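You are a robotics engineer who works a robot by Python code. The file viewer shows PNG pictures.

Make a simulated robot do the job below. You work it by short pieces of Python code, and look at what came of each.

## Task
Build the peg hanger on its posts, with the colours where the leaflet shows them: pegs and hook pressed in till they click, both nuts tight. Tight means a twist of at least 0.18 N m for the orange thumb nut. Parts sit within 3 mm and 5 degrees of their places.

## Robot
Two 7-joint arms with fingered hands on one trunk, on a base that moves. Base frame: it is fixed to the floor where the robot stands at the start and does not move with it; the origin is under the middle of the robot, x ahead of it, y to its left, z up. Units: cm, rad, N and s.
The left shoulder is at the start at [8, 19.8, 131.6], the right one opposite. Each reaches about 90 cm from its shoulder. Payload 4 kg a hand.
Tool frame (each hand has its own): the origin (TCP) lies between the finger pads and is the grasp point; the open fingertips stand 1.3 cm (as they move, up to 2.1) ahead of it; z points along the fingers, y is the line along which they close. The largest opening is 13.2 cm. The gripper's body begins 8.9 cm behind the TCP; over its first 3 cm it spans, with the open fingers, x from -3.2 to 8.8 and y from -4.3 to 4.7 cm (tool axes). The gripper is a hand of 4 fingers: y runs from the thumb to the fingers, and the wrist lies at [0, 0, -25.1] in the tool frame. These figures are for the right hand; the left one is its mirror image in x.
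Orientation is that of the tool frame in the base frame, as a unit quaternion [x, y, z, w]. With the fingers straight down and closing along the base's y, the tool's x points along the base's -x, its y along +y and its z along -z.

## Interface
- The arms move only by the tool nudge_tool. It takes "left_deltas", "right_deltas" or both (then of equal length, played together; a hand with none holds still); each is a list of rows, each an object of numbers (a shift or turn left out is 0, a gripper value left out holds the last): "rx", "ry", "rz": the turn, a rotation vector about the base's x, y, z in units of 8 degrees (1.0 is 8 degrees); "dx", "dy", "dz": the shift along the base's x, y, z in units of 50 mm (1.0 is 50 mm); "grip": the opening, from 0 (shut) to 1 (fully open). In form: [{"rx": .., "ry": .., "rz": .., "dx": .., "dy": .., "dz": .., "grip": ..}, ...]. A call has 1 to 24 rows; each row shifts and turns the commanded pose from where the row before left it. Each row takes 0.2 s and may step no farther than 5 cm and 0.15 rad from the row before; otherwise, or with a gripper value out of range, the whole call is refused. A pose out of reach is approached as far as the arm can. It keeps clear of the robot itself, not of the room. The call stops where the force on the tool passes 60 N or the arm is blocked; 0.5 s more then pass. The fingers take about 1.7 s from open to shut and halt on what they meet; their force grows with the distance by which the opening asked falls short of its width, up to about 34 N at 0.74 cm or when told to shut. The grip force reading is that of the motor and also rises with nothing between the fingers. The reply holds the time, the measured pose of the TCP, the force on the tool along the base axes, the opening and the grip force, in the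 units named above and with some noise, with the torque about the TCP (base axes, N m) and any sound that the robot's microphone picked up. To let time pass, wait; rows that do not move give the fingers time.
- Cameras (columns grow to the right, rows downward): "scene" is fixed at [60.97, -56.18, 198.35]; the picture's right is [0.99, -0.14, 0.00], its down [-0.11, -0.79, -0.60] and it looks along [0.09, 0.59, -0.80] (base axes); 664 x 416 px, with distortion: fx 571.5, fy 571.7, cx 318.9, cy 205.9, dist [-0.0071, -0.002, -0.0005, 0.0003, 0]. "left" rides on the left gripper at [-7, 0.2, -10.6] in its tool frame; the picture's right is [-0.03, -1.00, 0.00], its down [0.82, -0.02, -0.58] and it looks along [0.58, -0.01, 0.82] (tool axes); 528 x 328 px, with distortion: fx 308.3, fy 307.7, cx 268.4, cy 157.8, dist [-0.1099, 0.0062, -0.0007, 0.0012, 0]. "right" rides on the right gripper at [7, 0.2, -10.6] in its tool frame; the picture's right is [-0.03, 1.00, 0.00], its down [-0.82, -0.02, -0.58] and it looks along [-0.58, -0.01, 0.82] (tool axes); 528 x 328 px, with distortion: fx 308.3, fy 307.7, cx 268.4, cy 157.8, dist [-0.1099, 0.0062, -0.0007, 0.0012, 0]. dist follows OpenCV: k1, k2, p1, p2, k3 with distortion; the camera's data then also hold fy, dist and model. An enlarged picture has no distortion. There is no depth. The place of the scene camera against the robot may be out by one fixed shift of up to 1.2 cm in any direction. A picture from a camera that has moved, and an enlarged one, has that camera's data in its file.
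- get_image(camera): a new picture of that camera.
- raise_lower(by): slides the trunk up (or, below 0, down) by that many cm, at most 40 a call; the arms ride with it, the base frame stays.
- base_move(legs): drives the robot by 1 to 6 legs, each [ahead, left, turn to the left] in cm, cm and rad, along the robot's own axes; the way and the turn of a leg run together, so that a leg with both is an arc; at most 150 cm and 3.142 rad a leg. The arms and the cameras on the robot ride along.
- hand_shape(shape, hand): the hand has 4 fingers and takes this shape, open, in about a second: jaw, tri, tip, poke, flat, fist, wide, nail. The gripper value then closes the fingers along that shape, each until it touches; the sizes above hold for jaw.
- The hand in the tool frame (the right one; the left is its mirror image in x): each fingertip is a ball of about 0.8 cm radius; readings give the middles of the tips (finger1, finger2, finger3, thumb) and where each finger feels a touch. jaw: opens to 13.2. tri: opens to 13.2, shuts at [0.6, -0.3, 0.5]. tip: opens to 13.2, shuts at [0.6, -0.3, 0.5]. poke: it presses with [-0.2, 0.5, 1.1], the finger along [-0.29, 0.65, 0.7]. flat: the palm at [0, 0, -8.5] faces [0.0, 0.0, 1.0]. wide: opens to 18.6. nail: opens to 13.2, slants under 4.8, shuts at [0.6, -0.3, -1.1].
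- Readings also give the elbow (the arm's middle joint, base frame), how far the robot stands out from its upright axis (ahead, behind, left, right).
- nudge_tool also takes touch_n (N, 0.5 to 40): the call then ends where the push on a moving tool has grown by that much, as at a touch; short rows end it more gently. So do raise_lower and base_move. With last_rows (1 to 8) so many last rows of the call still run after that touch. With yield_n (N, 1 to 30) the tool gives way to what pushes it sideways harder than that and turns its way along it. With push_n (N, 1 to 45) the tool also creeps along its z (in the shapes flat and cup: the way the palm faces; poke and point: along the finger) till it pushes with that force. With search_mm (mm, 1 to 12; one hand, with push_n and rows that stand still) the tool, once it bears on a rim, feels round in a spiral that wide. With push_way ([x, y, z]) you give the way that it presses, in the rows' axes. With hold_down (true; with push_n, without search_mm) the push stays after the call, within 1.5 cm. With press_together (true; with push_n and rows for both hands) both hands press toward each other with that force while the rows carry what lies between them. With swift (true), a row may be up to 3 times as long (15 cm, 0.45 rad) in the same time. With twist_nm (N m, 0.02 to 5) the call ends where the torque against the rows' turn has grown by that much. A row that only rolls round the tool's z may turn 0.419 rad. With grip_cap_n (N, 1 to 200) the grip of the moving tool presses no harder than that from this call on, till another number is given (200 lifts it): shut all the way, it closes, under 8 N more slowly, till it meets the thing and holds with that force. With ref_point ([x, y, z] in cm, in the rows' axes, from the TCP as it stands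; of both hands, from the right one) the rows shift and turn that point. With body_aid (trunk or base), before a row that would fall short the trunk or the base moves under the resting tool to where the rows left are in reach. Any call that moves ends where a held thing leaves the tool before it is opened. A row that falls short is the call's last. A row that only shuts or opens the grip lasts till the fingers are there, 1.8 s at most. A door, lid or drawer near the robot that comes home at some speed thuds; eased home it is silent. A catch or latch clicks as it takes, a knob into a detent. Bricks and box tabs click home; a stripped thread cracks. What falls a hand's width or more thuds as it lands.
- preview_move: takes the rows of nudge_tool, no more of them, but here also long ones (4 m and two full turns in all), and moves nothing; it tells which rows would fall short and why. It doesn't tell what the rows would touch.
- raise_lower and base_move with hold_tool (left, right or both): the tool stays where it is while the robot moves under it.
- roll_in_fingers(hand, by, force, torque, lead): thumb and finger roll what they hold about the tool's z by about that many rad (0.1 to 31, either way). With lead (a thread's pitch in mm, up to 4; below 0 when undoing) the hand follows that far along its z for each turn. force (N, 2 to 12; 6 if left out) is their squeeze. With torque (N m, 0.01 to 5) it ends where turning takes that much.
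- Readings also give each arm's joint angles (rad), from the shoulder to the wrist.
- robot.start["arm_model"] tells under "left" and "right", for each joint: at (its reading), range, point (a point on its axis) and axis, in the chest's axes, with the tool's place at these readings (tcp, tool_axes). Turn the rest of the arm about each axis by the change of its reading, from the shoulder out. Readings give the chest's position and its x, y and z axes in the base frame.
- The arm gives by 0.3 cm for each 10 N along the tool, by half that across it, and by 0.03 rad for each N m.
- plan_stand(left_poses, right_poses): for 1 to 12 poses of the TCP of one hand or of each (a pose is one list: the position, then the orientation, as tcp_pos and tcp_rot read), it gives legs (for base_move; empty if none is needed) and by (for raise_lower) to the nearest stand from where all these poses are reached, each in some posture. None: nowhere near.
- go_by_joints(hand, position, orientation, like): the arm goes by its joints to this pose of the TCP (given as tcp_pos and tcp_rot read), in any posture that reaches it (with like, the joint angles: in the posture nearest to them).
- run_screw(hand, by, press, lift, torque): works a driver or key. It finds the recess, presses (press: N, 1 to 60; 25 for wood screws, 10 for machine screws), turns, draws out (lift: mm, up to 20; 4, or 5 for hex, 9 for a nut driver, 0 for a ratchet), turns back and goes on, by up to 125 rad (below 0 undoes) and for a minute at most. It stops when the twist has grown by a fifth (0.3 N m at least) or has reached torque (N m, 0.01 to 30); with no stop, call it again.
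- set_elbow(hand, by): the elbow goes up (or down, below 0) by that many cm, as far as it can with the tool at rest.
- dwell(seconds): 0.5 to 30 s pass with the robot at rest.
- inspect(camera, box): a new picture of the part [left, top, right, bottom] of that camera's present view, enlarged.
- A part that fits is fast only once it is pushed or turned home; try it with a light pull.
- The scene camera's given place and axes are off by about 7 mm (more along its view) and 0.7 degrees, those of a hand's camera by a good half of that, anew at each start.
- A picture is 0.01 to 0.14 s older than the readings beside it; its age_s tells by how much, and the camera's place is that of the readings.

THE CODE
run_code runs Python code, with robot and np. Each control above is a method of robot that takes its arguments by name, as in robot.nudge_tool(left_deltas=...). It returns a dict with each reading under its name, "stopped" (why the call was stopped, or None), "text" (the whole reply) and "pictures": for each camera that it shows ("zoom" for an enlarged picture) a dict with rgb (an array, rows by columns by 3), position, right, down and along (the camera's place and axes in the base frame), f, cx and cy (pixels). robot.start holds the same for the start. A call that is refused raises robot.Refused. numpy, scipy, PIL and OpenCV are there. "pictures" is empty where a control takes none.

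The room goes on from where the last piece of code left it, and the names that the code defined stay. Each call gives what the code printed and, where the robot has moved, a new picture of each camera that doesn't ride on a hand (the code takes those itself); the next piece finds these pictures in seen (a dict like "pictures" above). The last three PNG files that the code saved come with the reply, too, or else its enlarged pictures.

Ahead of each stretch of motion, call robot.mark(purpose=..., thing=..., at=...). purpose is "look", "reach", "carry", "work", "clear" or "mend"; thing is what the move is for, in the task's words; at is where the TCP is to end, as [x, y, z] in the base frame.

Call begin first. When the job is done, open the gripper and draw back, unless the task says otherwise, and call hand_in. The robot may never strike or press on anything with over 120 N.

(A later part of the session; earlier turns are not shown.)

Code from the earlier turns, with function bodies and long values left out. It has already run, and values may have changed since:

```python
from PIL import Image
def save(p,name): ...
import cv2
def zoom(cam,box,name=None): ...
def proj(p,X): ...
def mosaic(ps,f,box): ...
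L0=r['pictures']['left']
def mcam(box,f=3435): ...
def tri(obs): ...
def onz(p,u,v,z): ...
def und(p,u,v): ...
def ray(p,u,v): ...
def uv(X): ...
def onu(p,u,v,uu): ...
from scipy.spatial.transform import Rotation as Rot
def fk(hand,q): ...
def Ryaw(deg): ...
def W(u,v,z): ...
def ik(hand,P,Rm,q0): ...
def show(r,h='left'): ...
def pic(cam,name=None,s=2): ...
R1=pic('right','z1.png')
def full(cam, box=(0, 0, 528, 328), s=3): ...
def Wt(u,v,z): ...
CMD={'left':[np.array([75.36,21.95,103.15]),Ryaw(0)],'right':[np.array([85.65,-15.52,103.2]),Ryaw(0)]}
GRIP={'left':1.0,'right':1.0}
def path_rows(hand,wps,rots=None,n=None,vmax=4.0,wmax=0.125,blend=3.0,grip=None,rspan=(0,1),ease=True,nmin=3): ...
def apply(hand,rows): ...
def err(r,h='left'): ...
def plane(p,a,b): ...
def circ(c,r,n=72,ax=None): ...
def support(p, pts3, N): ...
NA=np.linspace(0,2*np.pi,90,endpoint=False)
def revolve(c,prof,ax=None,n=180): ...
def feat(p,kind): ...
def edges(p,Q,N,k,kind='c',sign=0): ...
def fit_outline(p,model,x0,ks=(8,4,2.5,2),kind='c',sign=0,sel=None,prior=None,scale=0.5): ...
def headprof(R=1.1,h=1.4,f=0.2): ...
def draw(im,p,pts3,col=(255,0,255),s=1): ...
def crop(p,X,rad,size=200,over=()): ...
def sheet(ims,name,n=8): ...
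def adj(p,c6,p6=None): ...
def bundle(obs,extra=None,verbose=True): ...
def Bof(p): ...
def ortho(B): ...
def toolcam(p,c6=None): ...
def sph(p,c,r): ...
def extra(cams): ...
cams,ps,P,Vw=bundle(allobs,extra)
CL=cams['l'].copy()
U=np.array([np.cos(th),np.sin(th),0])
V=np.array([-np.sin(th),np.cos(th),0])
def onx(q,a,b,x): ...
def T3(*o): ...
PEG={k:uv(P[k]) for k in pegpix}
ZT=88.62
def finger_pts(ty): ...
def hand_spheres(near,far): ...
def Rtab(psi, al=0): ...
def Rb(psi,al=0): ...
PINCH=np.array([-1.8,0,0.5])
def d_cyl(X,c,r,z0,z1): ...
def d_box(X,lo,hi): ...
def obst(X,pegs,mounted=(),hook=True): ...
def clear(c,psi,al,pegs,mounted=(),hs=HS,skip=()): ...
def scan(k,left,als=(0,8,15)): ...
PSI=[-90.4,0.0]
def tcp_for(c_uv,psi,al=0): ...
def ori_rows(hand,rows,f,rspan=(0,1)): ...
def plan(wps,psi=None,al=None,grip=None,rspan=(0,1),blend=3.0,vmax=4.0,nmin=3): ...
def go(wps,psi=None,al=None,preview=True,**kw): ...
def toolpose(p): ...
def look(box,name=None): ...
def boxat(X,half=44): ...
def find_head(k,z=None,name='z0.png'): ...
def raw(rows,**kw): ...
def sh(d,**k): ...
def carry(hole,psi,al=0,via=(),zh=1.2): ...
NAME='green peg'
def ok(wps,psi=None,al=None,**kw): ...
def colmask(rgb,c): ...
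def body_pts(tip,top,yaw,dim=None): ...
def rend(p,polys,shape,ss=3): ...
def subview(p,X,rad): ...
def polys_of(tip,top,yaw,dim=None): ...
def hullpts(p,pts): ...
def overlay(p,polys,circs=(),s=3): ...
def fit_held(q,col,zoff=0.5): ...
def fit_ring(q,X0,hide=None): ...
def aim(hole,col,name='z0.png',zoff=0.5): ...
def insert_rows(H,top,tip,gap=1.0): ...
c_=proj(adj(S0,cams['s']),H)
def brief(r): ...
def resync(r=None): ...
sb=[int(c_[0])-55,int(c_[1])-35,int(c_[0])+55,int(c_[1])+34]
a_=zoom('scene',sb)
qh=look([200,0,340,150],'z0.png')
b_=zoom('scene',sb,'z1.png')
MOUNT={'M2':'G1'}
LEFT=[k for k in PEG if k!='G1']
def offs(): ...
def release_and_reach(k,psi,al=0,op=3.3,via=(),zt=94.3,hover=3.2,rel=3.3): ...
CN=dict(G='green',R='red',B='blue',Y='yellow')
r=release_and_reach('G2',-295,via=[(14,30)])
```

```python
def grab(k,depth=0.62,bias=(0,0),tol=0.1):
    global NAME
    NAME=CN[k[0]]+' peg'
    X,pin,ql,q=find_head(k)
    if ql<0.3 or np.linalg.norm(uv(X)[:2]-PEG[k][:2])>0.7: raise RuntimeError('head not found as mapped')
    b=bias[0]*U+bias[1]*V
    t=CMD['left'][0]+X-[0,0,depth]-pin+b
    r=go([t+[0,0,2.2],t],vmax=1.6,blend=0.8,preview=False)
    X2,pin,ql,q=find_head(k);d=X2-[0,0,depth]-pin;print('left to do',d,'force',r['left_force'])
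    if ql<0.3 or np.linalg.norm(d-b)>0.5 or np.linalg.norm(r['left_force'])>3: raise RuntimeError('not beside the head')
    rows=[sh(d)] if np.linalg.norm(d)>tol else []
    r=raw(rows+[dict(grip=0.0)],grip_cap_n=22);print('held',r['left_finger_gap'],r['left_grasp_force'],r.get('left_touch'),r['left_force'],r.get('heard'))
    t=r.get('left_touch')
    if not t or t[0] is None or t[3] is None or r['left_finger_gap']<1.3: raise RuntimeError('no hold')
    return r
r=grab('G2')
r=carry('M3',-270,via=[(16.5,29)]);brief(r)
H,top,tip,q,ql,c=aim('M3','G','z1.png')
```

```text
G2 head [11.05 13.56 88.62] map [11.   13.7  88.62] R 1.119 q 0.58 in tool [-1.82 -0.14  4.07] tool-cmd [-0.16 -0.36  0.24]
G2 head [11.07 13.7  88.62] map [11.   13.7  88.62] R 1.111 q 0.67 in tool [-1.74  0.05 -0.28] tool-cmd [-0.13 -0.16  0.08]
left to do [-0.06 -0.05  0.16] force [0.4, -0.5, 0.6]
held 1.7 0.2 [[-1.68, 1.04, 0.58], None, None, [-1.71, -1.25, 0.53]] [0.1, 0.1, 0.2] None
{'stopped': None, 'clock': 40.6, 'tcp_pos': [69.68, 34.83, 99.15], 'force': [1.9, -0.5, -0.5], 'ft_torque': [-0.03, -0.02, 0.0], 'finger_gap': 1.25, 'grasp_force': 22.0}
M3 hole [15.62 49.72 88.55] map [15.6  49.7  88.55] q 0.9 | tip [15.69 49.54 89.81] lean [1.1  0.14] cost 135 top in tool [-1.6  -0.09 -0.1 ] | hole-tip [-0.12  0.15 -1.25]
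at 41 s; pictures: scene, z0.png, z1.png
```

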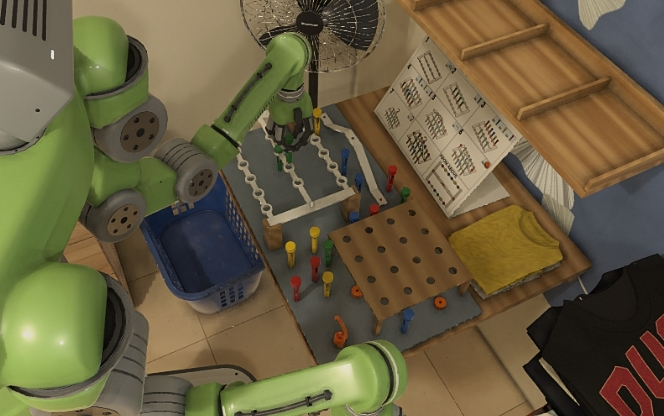

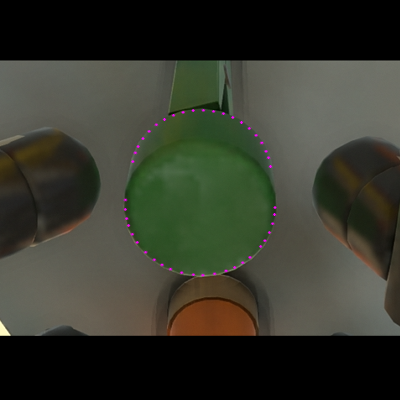

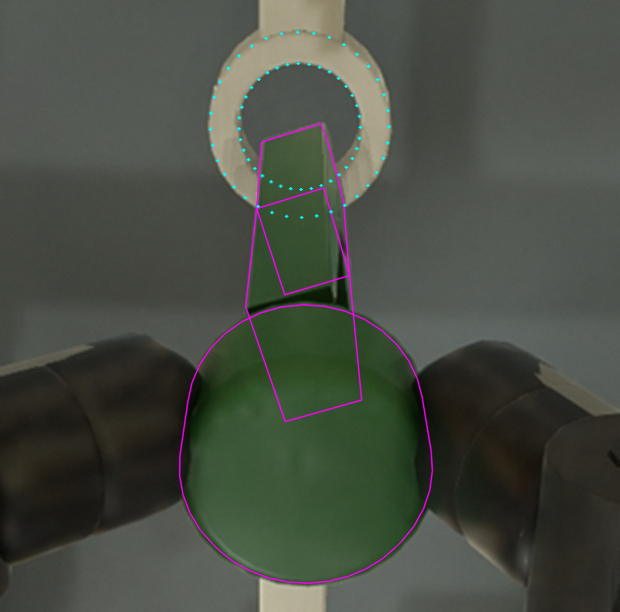

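```python
def heard(r): 
    return [l for l in r['text'].split('\n') if l.startswith('heard')]
def seat(hole,H,top,tip,press=1.5):
    r=raw(insert_rows(H,top,tip),touch_n=4);brief(r)
    if r['stopped']: resync();raise RuntimeError('touch on the way in')
    q=look(boxat(H,80));tp2=q['tp']+q['tR'].apply(TOPT)
    hide=cv2.dilate(rend(q,[revolve(tp2,headprof(1.115,1.5),n=36)],q['rgb'].shape[:2]),np.ones((7,7)))
    hide=np.maximum(hide,cv2.dilate((q['rgb'].max(2)<0.55*np.percentile(q['rgb'].max(2),97)).astype(np.float32)*0,np.ones((3,3))))
    H2,ql=fit_ring(q,H,hide);d=np.r_[(H2-tp2)[:2],0];print('ring-head',d,'q',round(ql,2),'gap',(tp2[2]-1.5-H[2]).round(2))
    Image.fromarray(crop(q,H,2.4,400,[circ(H2,.89),circ(H2,1.31)])).save('z2.png')
    if ql<0.6 or np.linalg.norm(d)>0.35: d=np.zeros(3)
    tot=tp2[2]-1.5-H[2]+0.5
    robot.mark(purpose='work',thing=NAME,at=list(CMD['left'][0]-[0,0,1.0]))
    r=raw([sh(d*0.8+[0,0,-0.2])]+[sh([0,0,-(tot-0.2)/4])]*4,touch_n=14);brief(r);print(heard(r),err(r)[0])
    if r['stopped']: resync();CMD['left'][0][2]-=0.03*r['left_force'][2]
    return r
def pull(r,n=2.5):
    up=0.03*max(0,r['left_force'][2])+0.17+0.03*n+0.08
    r=raw([sh([0,0,up/2]),sh([0,0,up/2]),{'dx':0},{'dx':0}],touch_n=15);print('pull',round(up,2),r['left_force'],r['stopped'],heard(r));return r
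TOPT=q['tR'].inv().apply(top-q['tp'])
r=seat('M3',H,top,tip)
if any('snap' in h for h in heard(r)): r=pull(r)
zoom('scene',sb,'z1.png');
```

```text
{'stopped': "stopped in row 7 (left hand): the force on the tool changed by as much as was asked; the commanded pose now lies on the row's line, as far along as the tool got", 'clock': 43.8, 'tcp_pos': [69.2, 34.91, 93.45], 'force': [0.8, 0.2, -1.7], 'ft_torque': [-0.04, -0.01, -0.01], 'finger_gap': 1.26, 'grasp_force': 21.9, 'stopped in row 7 (left hand)': "the force on the tool changed by as much as was asked; the commanded pose now lies on the row's line, as far along as the tool got"}
Traceback (most recent call last):
  File "code41", line 22, in <module>
    r=seat('M3',H,top,tip)
  File "code41", line 6, in seat
    if r['stopped']: resync();raise RuntimeError('touch on the way in')
                              ^^^^^^^^^^^^^^^^^^^^^^^^^^^^^^^^^^^^^^^^^
RuntimeError: touch on the way in
at 44 s; pictures: scene
```

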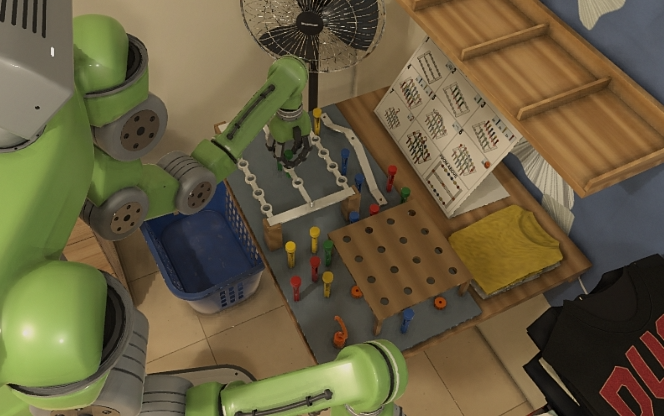

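```python
q=look(boxat(H,100),'z0.png');tp2=q['tp']+q['tR'].apply(TOPT)
hide=cv2.dilate((colmask(q['rgb'],'G')>0.3).astype(np.float32),np.ones((9,9)))
H2,ql=fit_ring(q,H,hide);print(uv(H2),ql,H2-tp2,q['tp'],r['left_joint angles'],r['left_tcp_rot'],err(r))
x,ql=fit_outline(q,lambda y:revolve([y[0],y[1],tp2[2]],headprof(1.115,1.5),n=90),tp2[:2],ks=(14,8,4,2),sel=np.abs(np.sin(NA))>0.45);print(x-tp2[:2])
Image.fromarray(crop(q,H,2.8,500,[circ(H2,.89),circ(H2,1.31)])).save('z2.png')
zoom('scene',[sb[0],sb[1]+10,sb[2],sb[3]+10],'z1.png');
```

```text
[15.57 49.74 88.55] 0.7115384615384616 [-0.07 -0.01 -4.98] [69.39 34.88 93.43] [0.716, -0.456, 1.47, 0.993, 1.145, -2.693, -2.409] [0.807, -0.591, 0.0, 0.002] (array([ 0.29, -0.05,  5.72]), array([-0.19,  0.13, -0.23]))
[-0.01 -0.  ]
at 44 s; pictures: z0.png, z2.png, z1.png
```

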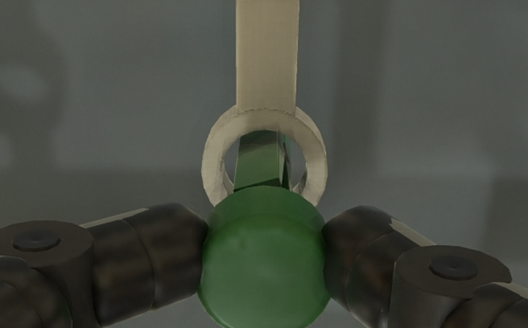

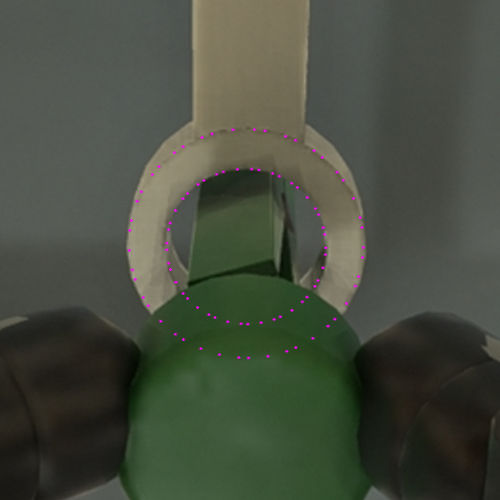

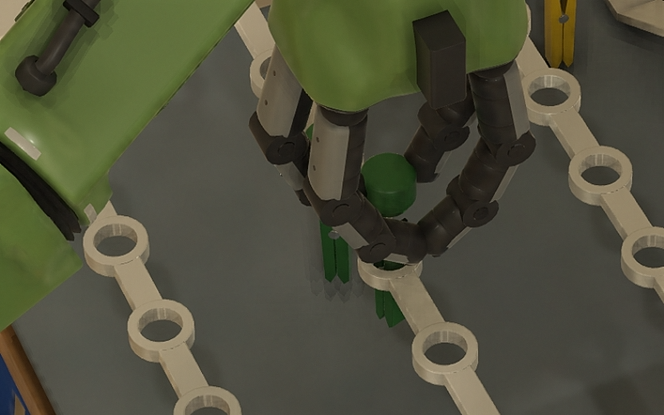

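```python
def ring_vs_head(H,col):
    q=look(boxat(H,80));tp2=q['tp']+q['tR'].apply(TOPT)
    hide=np.maximum(rend(q,[revolve(tp2,headprof(1.115,1.5),n=36)],q['rgb'].shape[:2]),(colmask(q['rgb'],col)>0.6).astype(np.float32)*0)
    pin=q['tp']+q['tR'].apply(PINCH-[0,0,0.1]);yv=q['tR'].apply([0,1,0])
    for s in (1,-1): hide=np.maximum(hide,rend(q,[np.vstack([sph(q,pin+s*1.5*yv,0.85)[::6],sph(q,pin+s*3.2*yv+[0,0,1.6],0.95)[::6]])],hide.shape))
    H2,ql=fit_ring(q,H,cv2.dilate(hide,np.ones((7,7))));d=np.r_[(H2-tp2)[:2],0];gap=tp2[2]-1.5-H[2];print('ring-head',d,'q',round(ql,2),'gap',gap.round(2))
    Image.fromarray(crop(q,H,2.4,400,[circ(H2,.89),circ(H2,1.31)])).save('z2.png')
    if ql<0.5 or np.linalg.norm(d)>0.35: d=np.zeros(3)
    return d,gap
def press(H,col):
    d,gap=ring_vs_head(H,col);rows=[]
    if gap>1.5:
        n=int(np.ceil((gap-1.0)/1.3));rows=[sh(d/n-[0,0,(gap-1.0)/n])]*n;d=d*0;gap=1.0
    tot=gap+0.5
    robot.mark(purpose='work',thing=NAME,at=list(CMD['left'][0]-[0,0,gap]))
    r=raw(rows+[sh(d*0.8+[0,0,-0.2])]+[sh([0,0,-(tot-0.2)/4])]*4,touch_n=14);brief(r);print(heard(r),err(r)[0])
    if r['stopped']: resync();CMD['left'][0][2]-=0.03*r['left_force'][2]
    return r
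def seat(hole,H,top,tip,col):
    r=raw(insert_rows(H,top,tip),touch_n=6);brief(r)
    if r['stopped']: resync();raise RuntimeError('touch on the way in')
    return press(H,col)
r=press(H,'G')
if any('snap' in h for h in heard(r)): r=pull(r)
zoom('scene',[sb[0],sb[1]+10,sb[2],sb[3]+10],'z1.png');
```

```text
ring-head [-0.07 -0.03  0.  ] q 0.78 gap 3.48
{'stopped': None, 'clock': 46.2, 'tcp_pos': [69.31, 34.88, 89.96], 'force': [1.1, 0.9, 6.1], 'ft_torque': [0.15, -0.02, 0.01], 'finger_gap': 1.27, 'grasp_force': 21.6}
[] [-0.01  0.03  0.5 ]
at 46 s; pictures: scene, z2.png, z1.png
```

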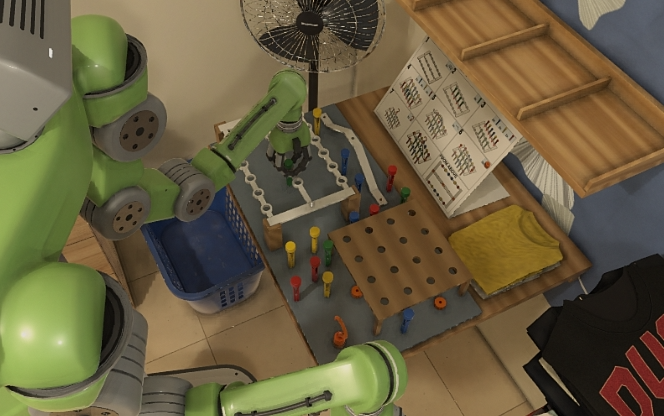

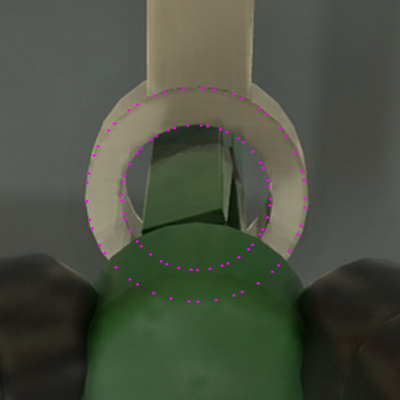

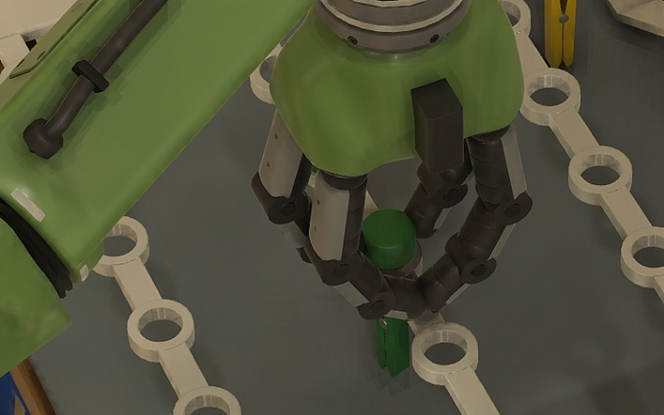

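```python
r=raw([sh([0,0,-0.15])]*2,touch_n=8);brief(r);print(heard(r),err(r)[0])
if r['stopped']: resync();CMD['left'][0][2]-=0.03*r['left_force'][2]
zoom('scene',[sb[0],sb[1]+10,sb[2],sb[3]+10],'z1.png');
```

```text
{'stopped': None, 'clock': 46.9, 'tcp_pos': [69.25, 34.88, 89.9], 'force': [1.6, 0.5, 6.8], 'ft_torque': [0.05, -0.01, -0.03], 'finger_gap': 1.28, 'grasp_force': 21.9}
[] [-0.07  0.03  0.74]
at 47 s; pictures: scene, z1.png
```

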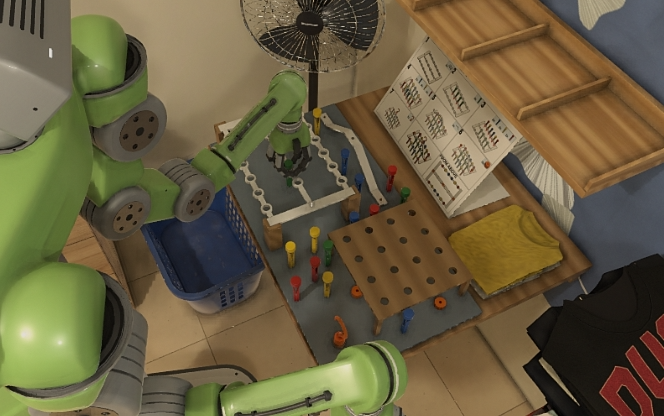

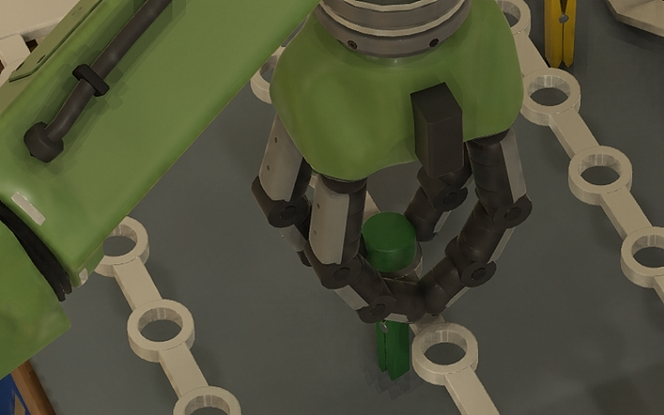

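```python
print(toolpose(pic('left'))[0],r['left_fingertips'],r['left_touch'],r['left_joint angles'])
r=raw([sh([0,0,-0.2])]*2,touch_n=8);brief(r);print(heard(r),err(r)[0])
print(toolpose(pic('left'))[0],r['left_fingertips'],r['left_touch'],r['left_joint angles'])
if r['stopped']: resync();CMD['left'][0][2]-=0.03*r['left_force'][2]
zoom('scene',[sb[0],sb[1]+10,sb[2],sb[3]+10],'z1.png');look(boxat(H,80),'z0.png');
```

```text
[69.38 34.98 89.85] [[-1.71, 1.47, 0.41], [1.8, 0.51, 0.38], [1.85, -0.52, 0.4], [-1.95, -1.54, 0.43]] [[-1.77, 1.03, 0.42], None, None, [-1.87, -1.19, 0.41]] [0.724, -0.389, 1.107, 1.131, 0.864, -2.335, -2.695]
{'stopped': None, 'clock': 47.5, 'tcp_pos': [69.27, 34.86, 89.87], 'force': [-0.5, -2.7, 15.1], 'ft_torque': [-0.11, -0.03, -0.02], 'finger_gap': 1.29, 'grasp_force': 21.6, 'heard': 'snap'}
['heard: snap'] [-0.05  0.01  1.11]
[69.4  34.93 89.69] [[-1.71, 1.47, 0.41], [1.77, 0.36, 0.36], [1.85, -0.52, 0.4], [-1.95, -1.54, 0.43]] [[-1.86, 1.05, 0.41], None, None, [-1.83, -1.12, 0.38]] [0.724, -0.386, 1.101, 1.131, 0.862, -2.33, -2.7]
at 48 s; pictures: scene, z1.png, z0.png
```

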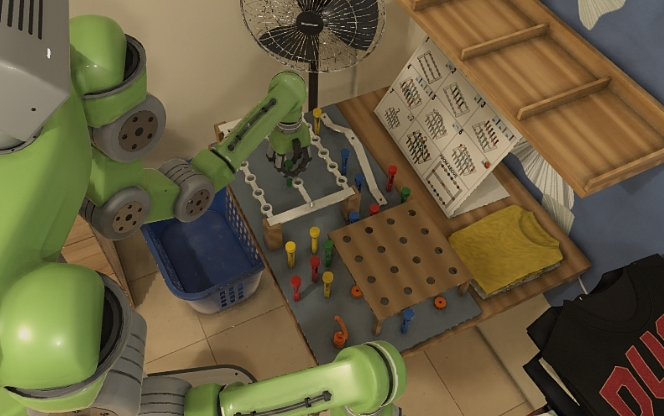

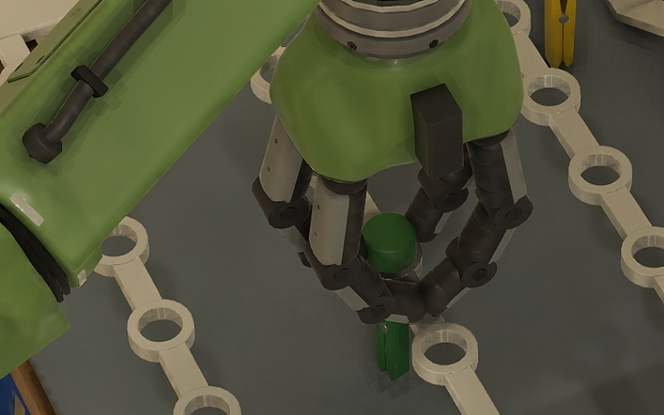

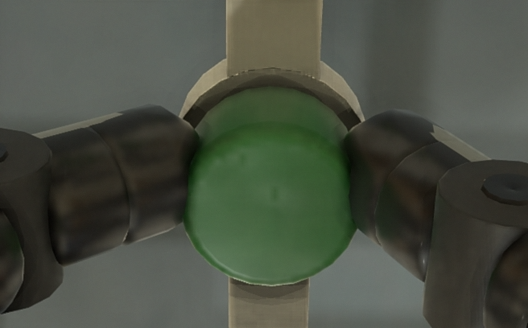

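```python
def pull(r,extra=0.1):
    e=0.5*(err(r)[0][2]-offs()[2]);up=float(np.clip(e+extra,0.3,1.2))
    r=raw([sh([0,0,up/2]),sh([0,0,up/2]),{'dx':0},{'dx':0}]);print('pull',round(up,2),r['left_force'],r['stopped'],heard(r),'z',r['left_tcp_pos'][2]);return r
r=pull(r,0.0)
MOUNT['M3']='G2';LEFT.remove('G2')
zoom('scene',[sb[0],sb[1]+10,sb[2],sb[3]+10],'z1.png');
# the third green peg: room and reach
def hs_for(op): return hand_spheres([op/2+0.8,1.6],[op/2+0.8,1.9,1.4,0.9,0.55])
for op in (2.9,3.1):
  for al in (10,12,14):
    res=[]
    for psi in range(-204,-172,2):
      for du in (0,-0.1,-0.2):
        for dv in (0,-0.1,-0.2):
          c=np.r_[PEG['G3'][:2]+[du,dv],ZT-0.5];m,n=clear(c,psi,al,[j for j in LEFT if j!='G3'],hs=hs_for(op));res.append((round(float(m),2),psi,du,dv,n))
    res.sort(key=lambda t:-t[0]);print(op,al,res[:3],[t for t in res if t[2]==0 and t[3]==0][:2])
```

```text
pull 1.03 [1.2, -0.3, -2.6] None [] z 89.92
2.9 10 [(0.1, -198, -0.2, 0, 'board'), (0.1, -198, -0.2, -0.1, 'board'), (0.1, -198, -0.2, -0.2, 'board')] [(0.1, -192, 0, 0, 'board'), (0.1, -190, 0, 0, 'board')]
2.9 12 [(0.22, -194, -0.2, 0, 'board'), (0.22, -194, -0.2, -0.1, 'board'), (0.22, -194, -0.2, -0.2, 'board')] [(0.2, -190, 0, 0, 'Y3'), (0.16, -188, 0, 0, 'Y3')]
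2.9 14 [(0.25, -194, -0.2, -0.2, 'Y3'), (0.24, -192, -0.1, -0.2, 'Y3'), (0.22, -194, -0.2, -0.1, 'Y3')] [(0.17, -190, 0, 0, 'Y3'), (0.15, -192, 0, 0, 'board')]
3.1 10 [(0.1, -196, -0.2, 0, 'board'), (0.1, -196, -0.2, -0.1, 'board'), (0.1, -196, -0.2, -0.2, 'board')] [(0.1, -192, 0, 0, 'board'), (0.1, -190, 0, 0, 'board')]
3.1 12 [(0.22, -194, -0.2, 0, 'board'), (0.22, -194, -0.2, -0.1, 'board'), (0.22, -194, -0.2, -0.2, 'board')] [(0.2, -190, 0, 0, 'Y3'), (0.15, -188, 0, 0, 'Y3')]
3.1 14 [(0.24, -194, -0.2, -0.2, 'Y3'), (0.23, -192, -0.1, -0.2, 'board'), (0.22, -194, -0.2, -0.1, 'Y3')] [(0.16, -190, 0, 0, 'Y3'), (0.13, -192, 0, 0, 'board')]
at 49 s; pictures: scene, z1.png
```

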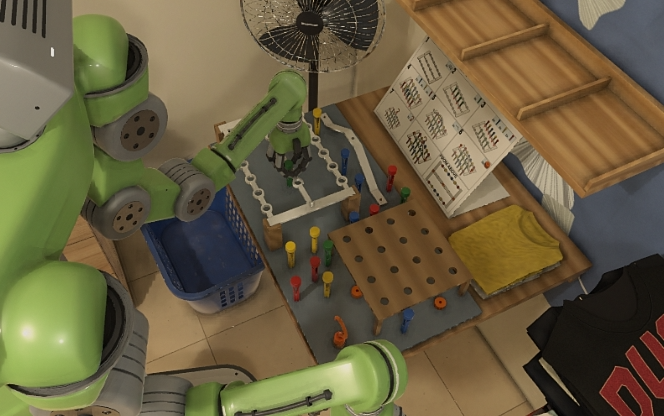

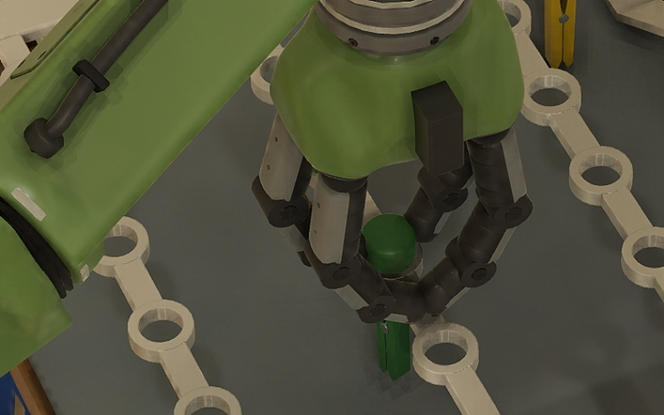

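```python
def prev_poses(poses):
    """poses: list of (pinch uv z, psi, al); long rows, nothing moves"""
    p,Rr=CMD['left'];rows=[];last=list(PSI);lp=None
    for c,psi,al in poses:
        n=int(np.ceil(abs(psi-last[0])/100)) or 1
        t=tcp_for(c,psi,al);p_0=p
        for i in range(1,n+1):
            Rn=Rb(last[0]+(psi-last[0])*i/n,last[1]+(al-last[1])*i/n);pn=p_0+(t-p_0)*i/n
            d=np.degrees((Rn*Rr.inv()).as_rotvec())/8;rows.append(sh(pn-p,rx=float(d[0]),ry=float(d[1]),rz=float(d[2])));p,Rr=pn,Rn
        last=[psi,al]
    return robot.preview_move(left_deltas=rows)['text'].split('\n')[0]
g=PEG['G3'][:2]
print(prev_poses([([15.6,49.7,94],-270,0),([*g,93.5],-191,13),([*g,88.1],-191,13),([*g,94],-191,13),([*g,96],-191,13),([*g,97.6],-191,13),([g[0]+4,g[1]+2,100.3],-205,13),([18,35,100.3],-250,13),([15.6,44.2,100],-270,13),([15.6,44.2,89.5],-270,13)]))
g=PEG['G4'][:2]
for psi,al in [(-85,6),(-100,6),(-110,8)]:
    print(prev_poses([([15.6,49.7,94],-270,0),([*g,93.5],psi,al),([*g,88.1],psi,al),([*g,97.6],psi,al),([32,40,100.3],-90,al),([15.6,61.2,100],-90,al),([15.6,61.2,89.5],-90,al)]))
```

```text
every row is in reach
every row is in reach
every row is in reach
every row is in reach
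at 49 s; pictures: scene
```

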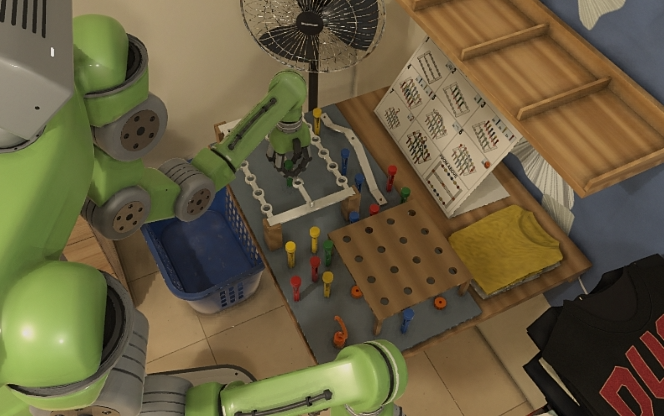

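```python
r=release_and_reach('G3',-191,13,op=3.1,rel=3.1,hover=2.8);brief(r);print(err(r))
X,pin,ql,q=find_head('G3')
Xy,_,qly,_=find_head('Y3',name='z2.png')
Fq=adj(full('left',(100,0,430,200),3),CL);im=Fq['rgb'].copy()
for a in np.linspace(18,28,21): c_=proj(Fq,Wt(15.65,a,87.85));cv2.circle(im,(int(c_[0]),int(c_[1])),2,(255,0,255),-1)
for a in np.linspace(15.65,22,14): c_=proj(Fq,Wt(a,28.0,87.85));cv2.circle(im,(int(c_[0]),int(c_[1])),2,(255,0,255),-1)
Image.fromarray(im).save('z1.png')
```

```text
STOPPED clock: 52.6
left_tcp_pos: [74.16, 20.88, 94.67]
left_tcp_rot: [0.982, -0.177, 0.073, 0.009]
left_force: [-0.2, -0.3, 0.3]
left_ft_torque: [-0.05, 0.03, 0.0]
left_finger_gap: 3.02
left_grasp_force: 0.1
left_shape: tip
left_fingertips: [[-1.8, 2.21, 0.48], [1.77, 2.28, 0.51], [1.83, -2.3, 0.5], [-1.86, -2.42, 0.55]]
left_joint angles: [0.384, -0.77, 1.482, 1.192, 0.897, -2.241, -1.482]
left_elbow: [42.63, 10.54, 113.03]
right_tcp_pos: [73.05, -31.13, 100.68]
right_tcp_rot: [-0.607, 0.795, -0.001, 0.001]
right_force: [-0.4, 0.3, -0.9]
right_ft_torque: [0.01, -0.02, 0.0]
right_finger_gap: 13.17
right_grasp_force: 0.1
right_shape: jaw
right_fingertips: [[1.79, 7.38, 0.56], [-1.78, 7.42, 0.49], [-1.82, -7.38, 0.48], [1.76, -7.36, 0.41]]
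right_joint angles: [0.051, -0.801, 1.656, 1.175, 1.955, 2.744, -0.972]
right_elbow: [44.04, -29.72, 115.48]
left joints allow a turn about the tool's z of: [1.92, 0.0]
the left upper arm leant on something, up to 56 N
trunk travel left (down, up): [-76.4, 7.6]
robot x, y, heading: [33.14, -9.81, 0.003]
stands out: [48.8, 27.5, 37.8, 30.7]
chest position: [32.95, -9.8, 135.47]
chest axes: [[1.0, 0.0001, -0.0012], [-0.0001, 1.0, -0.0004], [0.0012, 0.0004, 1.0]]
hardest press of base, trunk or arm so far: 53 N
stops so far: 1
stopped in row 10 (right hand): the arm was blocked; the commanded pose is now the measured one
{'stopped': 'stopped in row 10 (right hand): the arm was blocked; the commanded pose is now the measured one', 'clock': 52.6, 'tcp_pos': [74.16, 20.88, 94.67], 'force': [-0.2, -0.3, 0.3], 'ft_torque': [-0.05, 0.03, 0.0], 'finger_gap': 3.02, 'grasp_force': 0.1, 'the left upper arm leant on something, up to 56 N': '', 'hardest press of base, trunk or arm so far': '53 N', 'stops so far': 1, 'stopped in row 10 (right hand)': 'the arm was blocked; the commanded pose is now the measured one'}
(array([-2.74,  7.99,  2.52]), array([  1.02,   4.54, -27.17]))
G3 head [14.24 24.65 88.62] map [14.27 25.05 88.62] R 1.1 q 0.52 in tool [3.08 7.72 6.46] tool-cmd [-2.65  7.82  2.46]
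Y3 head [13.14 29.59 88.62] map [13.13 29.67 88.62] R 1.135 q 0.51 in tool [-0.78  4.5   5.92] tool-cmd [-2.65  7.82  2.46]
at 53 s; hardest press of base, trunk or arm so far: 53 N; pictures: scene, z0.png, z2.png, z1.png
```

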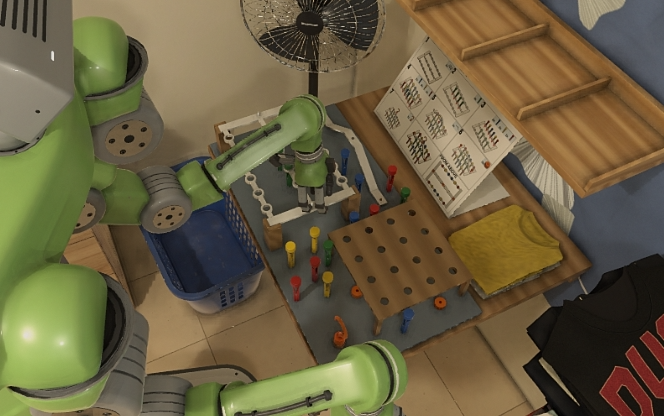

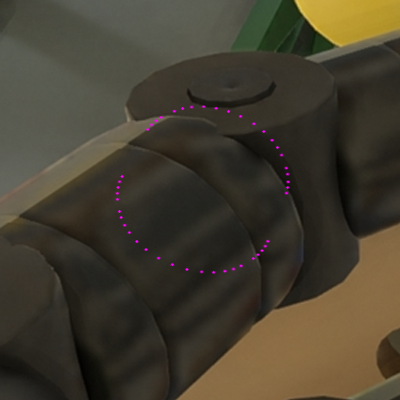

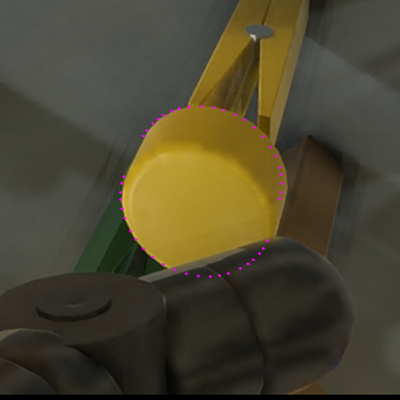

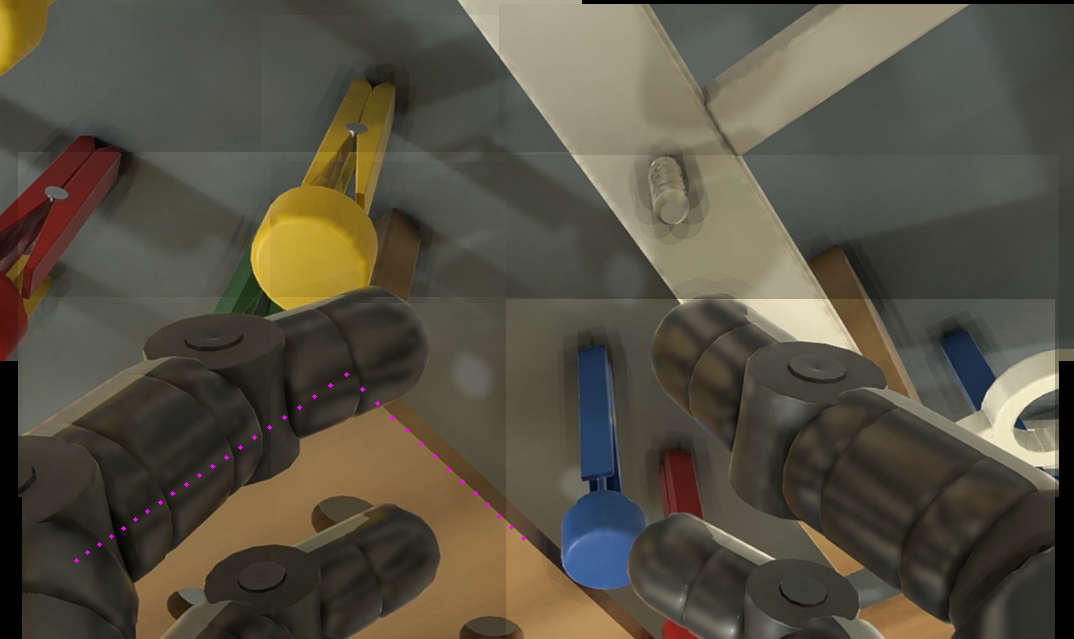

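```python
zoom('scene',[0,60,260,260],'z0.png');zoom('scene',[0,250,260,416],'z1.png')
for h in ('left','right'): print(h,fk(h,np.array(r[h+'_joint angles']))[2][:4])
```

```text
left [[  7.71  19.66  10.05]
 [  7.73  19.67   0.04]
 [ -3.09  15.3  -12.04]
 [  9.64  20.44 -22.37]]
right [[  7.71 -19.84  10.02]
 [  7.73 -19.83   0.02]
 [ -4.29 -19.21 -11.7 ]
 [ 10.74 -19.98 -19.97]]
at 53 s; hardest press of base, trunk or arm so far: 53 N; pictures: z0.png, z1.png
```

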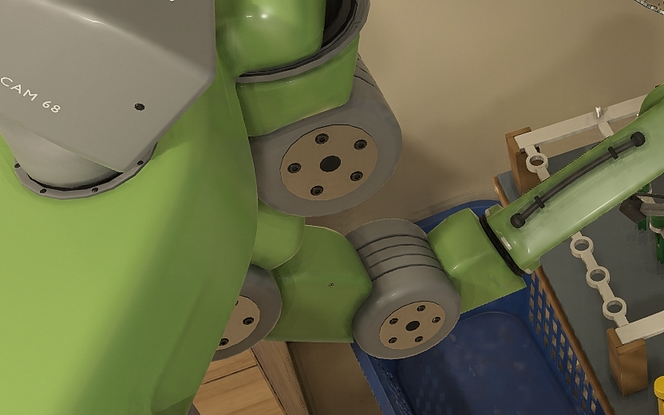

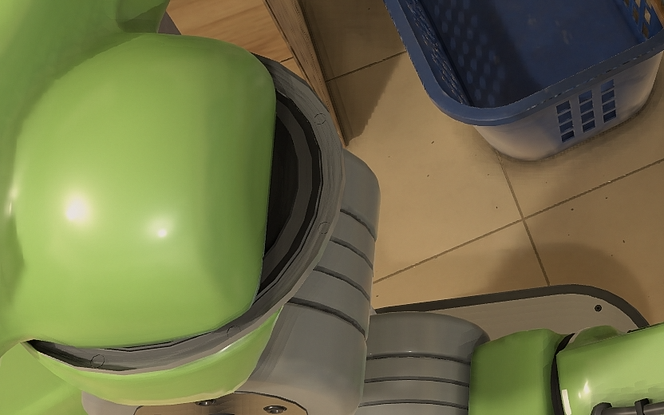

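```python
robot.mark(purpose='mend',thing='green peg',at=[74.2,20.9,94.7])
r=robot.base_move(legs=[[-8,0,0]],hold_tool='both');print(r['text'])
tp,tR=toolpose(pic('left','z0.png'));print(tp,tR.as_quat())
Lc=dict(toolcam(L0,CL));Rq=Rot.from_quat([-0.483,0.876,0.003,-0.001])
for k in ('right','down','along'): Lc[k]=Rq.apply(Lc[k])
Lc['position']=Rq.apply(Lc['position'])+[71.37,-12.65,92.74]
X_,res=tri([(Lc,492,250),(adj(R1,cams['r']),17,45)]);print('blue cloth',uv(X_),res)
```

```text
clock: 54.9
left_tcp_pos: [73.99, 20.88, 94.62]
left_tcp_rot: [0.982, -0.177, 0.072, 0.01]
left_force: [0.7, -1.0, 0.3]
left_ft_torque: [0.0, -0.02, -0.01]
left_finger_gap: 3.02
left_grasp_force: 0.1
left_shape: tip
left_fingertips: [[-1.8, 2.21, 0.48], [1.77, 2.28, 0.51], [1.83, -2.3, 0.5], [-1.86, -2.42, 0.55]]
left_joint angles: [0.307, -0.405, 1.386, 0.901, 0.86, -2.197, -1.44]
left_elbow: [41.61, 12.84, 113.64]
right_tcp_pos: [72.91, -31.28, 100.61]
right_tcp_rot: [-0.607, 0.795, 0.0, 0.0]
right_force: [-0.8, -0.2, 0.1]
right_ft_torque: [0.0, 0.04, -0.01]
right_finger_gap: 13.17
right_grasp_force: 0.1
right_shape: jaw
right_fingertips: [[1.79, 7.38, 0.56], [-1.78, 7.42, 0.49], [-1.82, -7.38, 0.48], [1.76, -7.36, 0.41]]
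right_joint angles: [0.042, -0.361, 1.489, 0.89, 1.988, 2.707, -0.93]
right_elbow: [43.68, -29.82, 115.78]
the left upper arm leant on something, up to 43 N
trunk travel left (down, up): [-76.5, 7.5]
robot x, y, heading: [24.85, -9.78, -0.004]
stands out: [56.8, 27.5, 37.8, 30.7]
chest position: [25.03, -9.83, 135.61]
chest axes: [[1.0, 0.0001, -0.0022], [-0.0001, 1.0, -0.0002], [0.0022, 0.0002, 1.0]]
hardest press of base, trunk or arm so far: 53 N
stops so far: 1
[73.99 20.78 94.6 ] [ 0.98 -0.18  0.07  0.01]
blue cloth [  6.  -29.   83.9] [0.95 0.95]
at 55 s; hardest press of base, trunk or arm so far: 53 N; pictures: scene, z0.png
```

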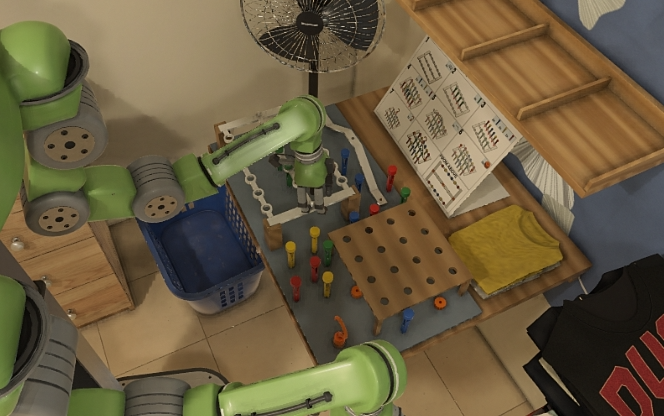

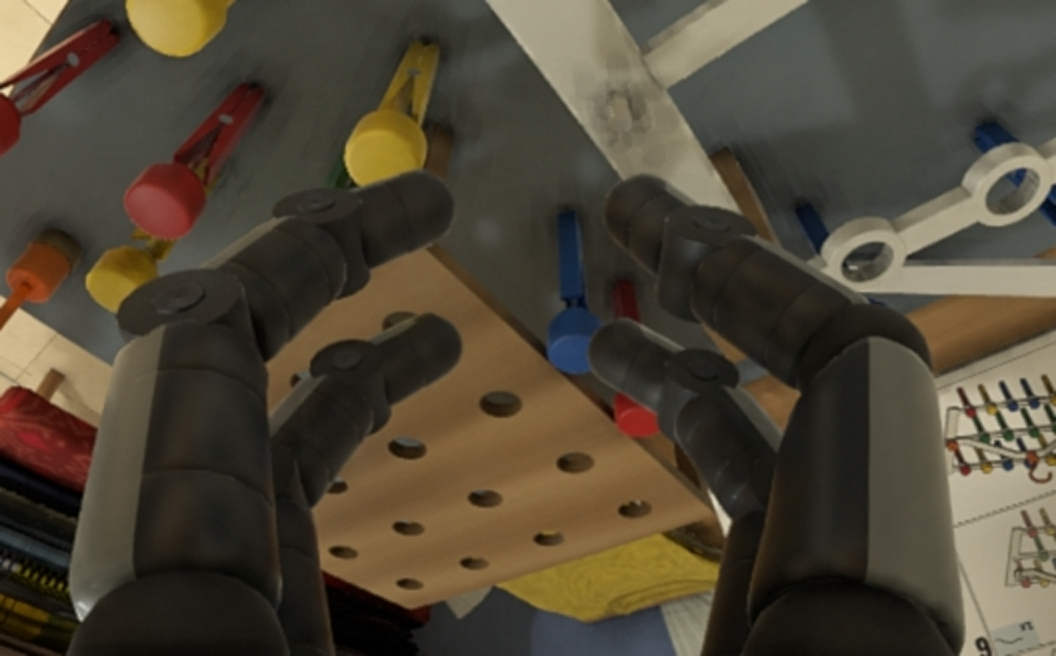

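```python
for q_ in ([0.384,-0.77,1.482,1.192,0.897,-2.241,-1.482],[0.307,-0.405,1.386,0.901,0.86,-2.197,-1.44],[-0.272,-0.682,1.538,1.173,1.185,-2.738,1.759],[0.337,-0.574,1.684,0.944,1.264,-2.826,2.498],[0.716,-0.456,1.47,0.993,1.145,-2.693,-2.409],[0.724,-0.389,1.107,1.131,0.864,-2.335,-2.695],[-0.627,-0.33,0.983,1.206,0.888,-2.372,-2.187]):
    w=fk('left',np.array(q_))[2];print(q_[:2],'r',np.linalg.norm((w[5]-w[1])[:2]).round(1),'z',w[5][2].round(1))
def update_base(r):
    global SH,HEAD
    x,y,h=r['robot x, y, heading'];HEAD=h;SH=np.array([x+7.9*np.cos(h)-19.7*np.sin(h),y+7.9*np.sin(h)+19.7*np.cos(h),r['chest position'][2]])
update_base(r);print(uv(SH))
def wrist_check(rows):
    p,Rr=CMD['left'][0].copy(),CMD['left'][1];worst=99;far=0
    for w in rows:
        p=p+5*np.array([w.get('dx',0),w.get('dy',0),w.get('dz',0)]);Rr=Rot.from_rotvec(np.radians(8*np.array([w.get('rx',0),w.get('ry',0),w.get('rz',0)])))*Rr
        d=p+Rr.apply([0,0,-25.1])-SH;j1=np.arctan2(d[1],d[0])-HEAD
        need=np.interp(j1,[-0.3,0.1],[34,37.5])+max(0,d[2]+14)*0.25
        worst=min(worst,np.hypot(d[0],d[1])-need);far=max(far,np.linalg.norm(d))
    return worst,far
def ok(wps,psi=None,al=None,**kw):
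    rows,sw,_=plan(wps,psi,al,**kw);m,far=wrist_check(rows)
    if m<0: return f'wrist too near by {-m:.1f}'
    t=robot.preview_move(left_deltas=rows)['text'].split('\n')[0]
    return 'ok' if 'every row' in t else t[27:260]
def go(wps,psi=None,al=None,preview=True,**kw):
    kk={k:kw.pop(k) for k in list(kw) if k in('touch_n','grip_cap_n')}
    if preview:
        s=ok(wps,psi,al,**kw)
        if s!='ok': raise RuntimeError(s)
    rows,swift,ps_=plan(wps,psi,al,**kw)
    if swift: kk['swift']=True
    r=robot.nudge_tool(left_deltas=rows,**kk);apply('left',rows);PSI[:]=ps_
    if 'leant' in r['text'] or heard(r): print([l for l in r['text'].split('\n') if 'leant' in l or 'heard' in l])
    if r['stopped']:
        print('STOPPED',r['text']);tp,tR=toolpose(pic('left'));CMD['left']=[tp,tR];raise RuntimeError('stopped')
    return r
CMD['left']=[np.array([73.99,20.83,94.6]),Rot.from_quat(r['left_tcp_rot'])]
cdir=CMD['left'][1].apply([-1,0,0]);PSI[:]=[np.degrees(np.arctan2(cdir@V,cdir@U))-360,np.degrees(np.arcsin(-cdir[2]))];print(PSI)
tg=tcp_for([*PEG['G3'][:2],ZT+2.8],-191,13)
robot.mark(purpose='reach',thing='green peg',at=list(tg-[0,0,3.3]))
print(wrist_check(plan([tg+[0,0,2],tg],-191,13,blend=1.5)[0]))
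r=go([tg+[0,0,2],tg],-191,13,blend=1.5);brief(r);print(err(r),r['left_joint angles'])
X,pin,ql,q=find_head('G3')
Xy,_,qly,_=find_head('Y3',name='z2.png')
Fq=adj(full('left',(100,0,430,200),3),CL);im=Fq['rgb'].copy()
for a in np.linspace(18,28,21): c_=proj(Fq,Wt(15.65,a,87.85));cv2.circle(im,(int(c_[0]),int(c_[1])),2,(255,0,255),-1)
for a in np.linspace(15.65,22,14): c_=proj(Fq,Wt(a,28.0,87.85));cv2.circle(im,(int(c_[0]),int(c_[1])),2,(255,0,255),-1)
Image.fromarray(im).save('z1.png')
```

```text
[0.384, -0.77] r 32.1 z -15.7
[0.307, -0.405] r 39.5 z -15.7
[-0.272, -0.682] r 33.4 z -11.0
[0.337, -0.574] r 36.2 z -7.2
[0.716, -0.456] r 38.0 z -11.2
[0.724, -0.389] r 37.8 z -20.8
[-0.627, -0.33] r 37.9 z -21.7
[-26.9   35.51 135.61]
[np.float64(-218.25969977673222), np.float64(8.326410680857364)]
(np.float64(1.2533269194349188), np.float64(42.848048978257616))
{'stopped': None, 'clock': 56.6, 'tcp_pos': [76.83, 12.59, 92.45], 'force': [-0.1, 0.8, 0.3], 'ft_torque': [0.0, 0.03, 0.02], 'finger_gap': 3.02, 'grasp_force': 0.0, 'hardest press of base, trunk or arm so far': '53 N', 'stops so far': 1}
(array([-0.03, -0.12,  0.14]), array([ 0.13, -0.1 ,  0.25])) [0.051, -0.464, 1.365, 0.92, 0.614, -1.943, -0.873]
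G3 head [14.35 25.13 88.62] map [14.27 25.05 88.62] R 1.122 q 0.5 in tool [-2.43 -0.15  3.37] tool-cmd [ 0.04 -0.06  0.14]
Y3 head [13.23 29.72 88.62] map [13.13 29.67 88.62] R 1.129 q 0.37 in tool [-4.35 -4.44  2.94] tool-cmd [ 0.04 -0.06  0.14]
at 57 s; hardest press of base, trunk or arm so far: 53 N; pictures: scene, z0.png, z2.png, z1.png
```

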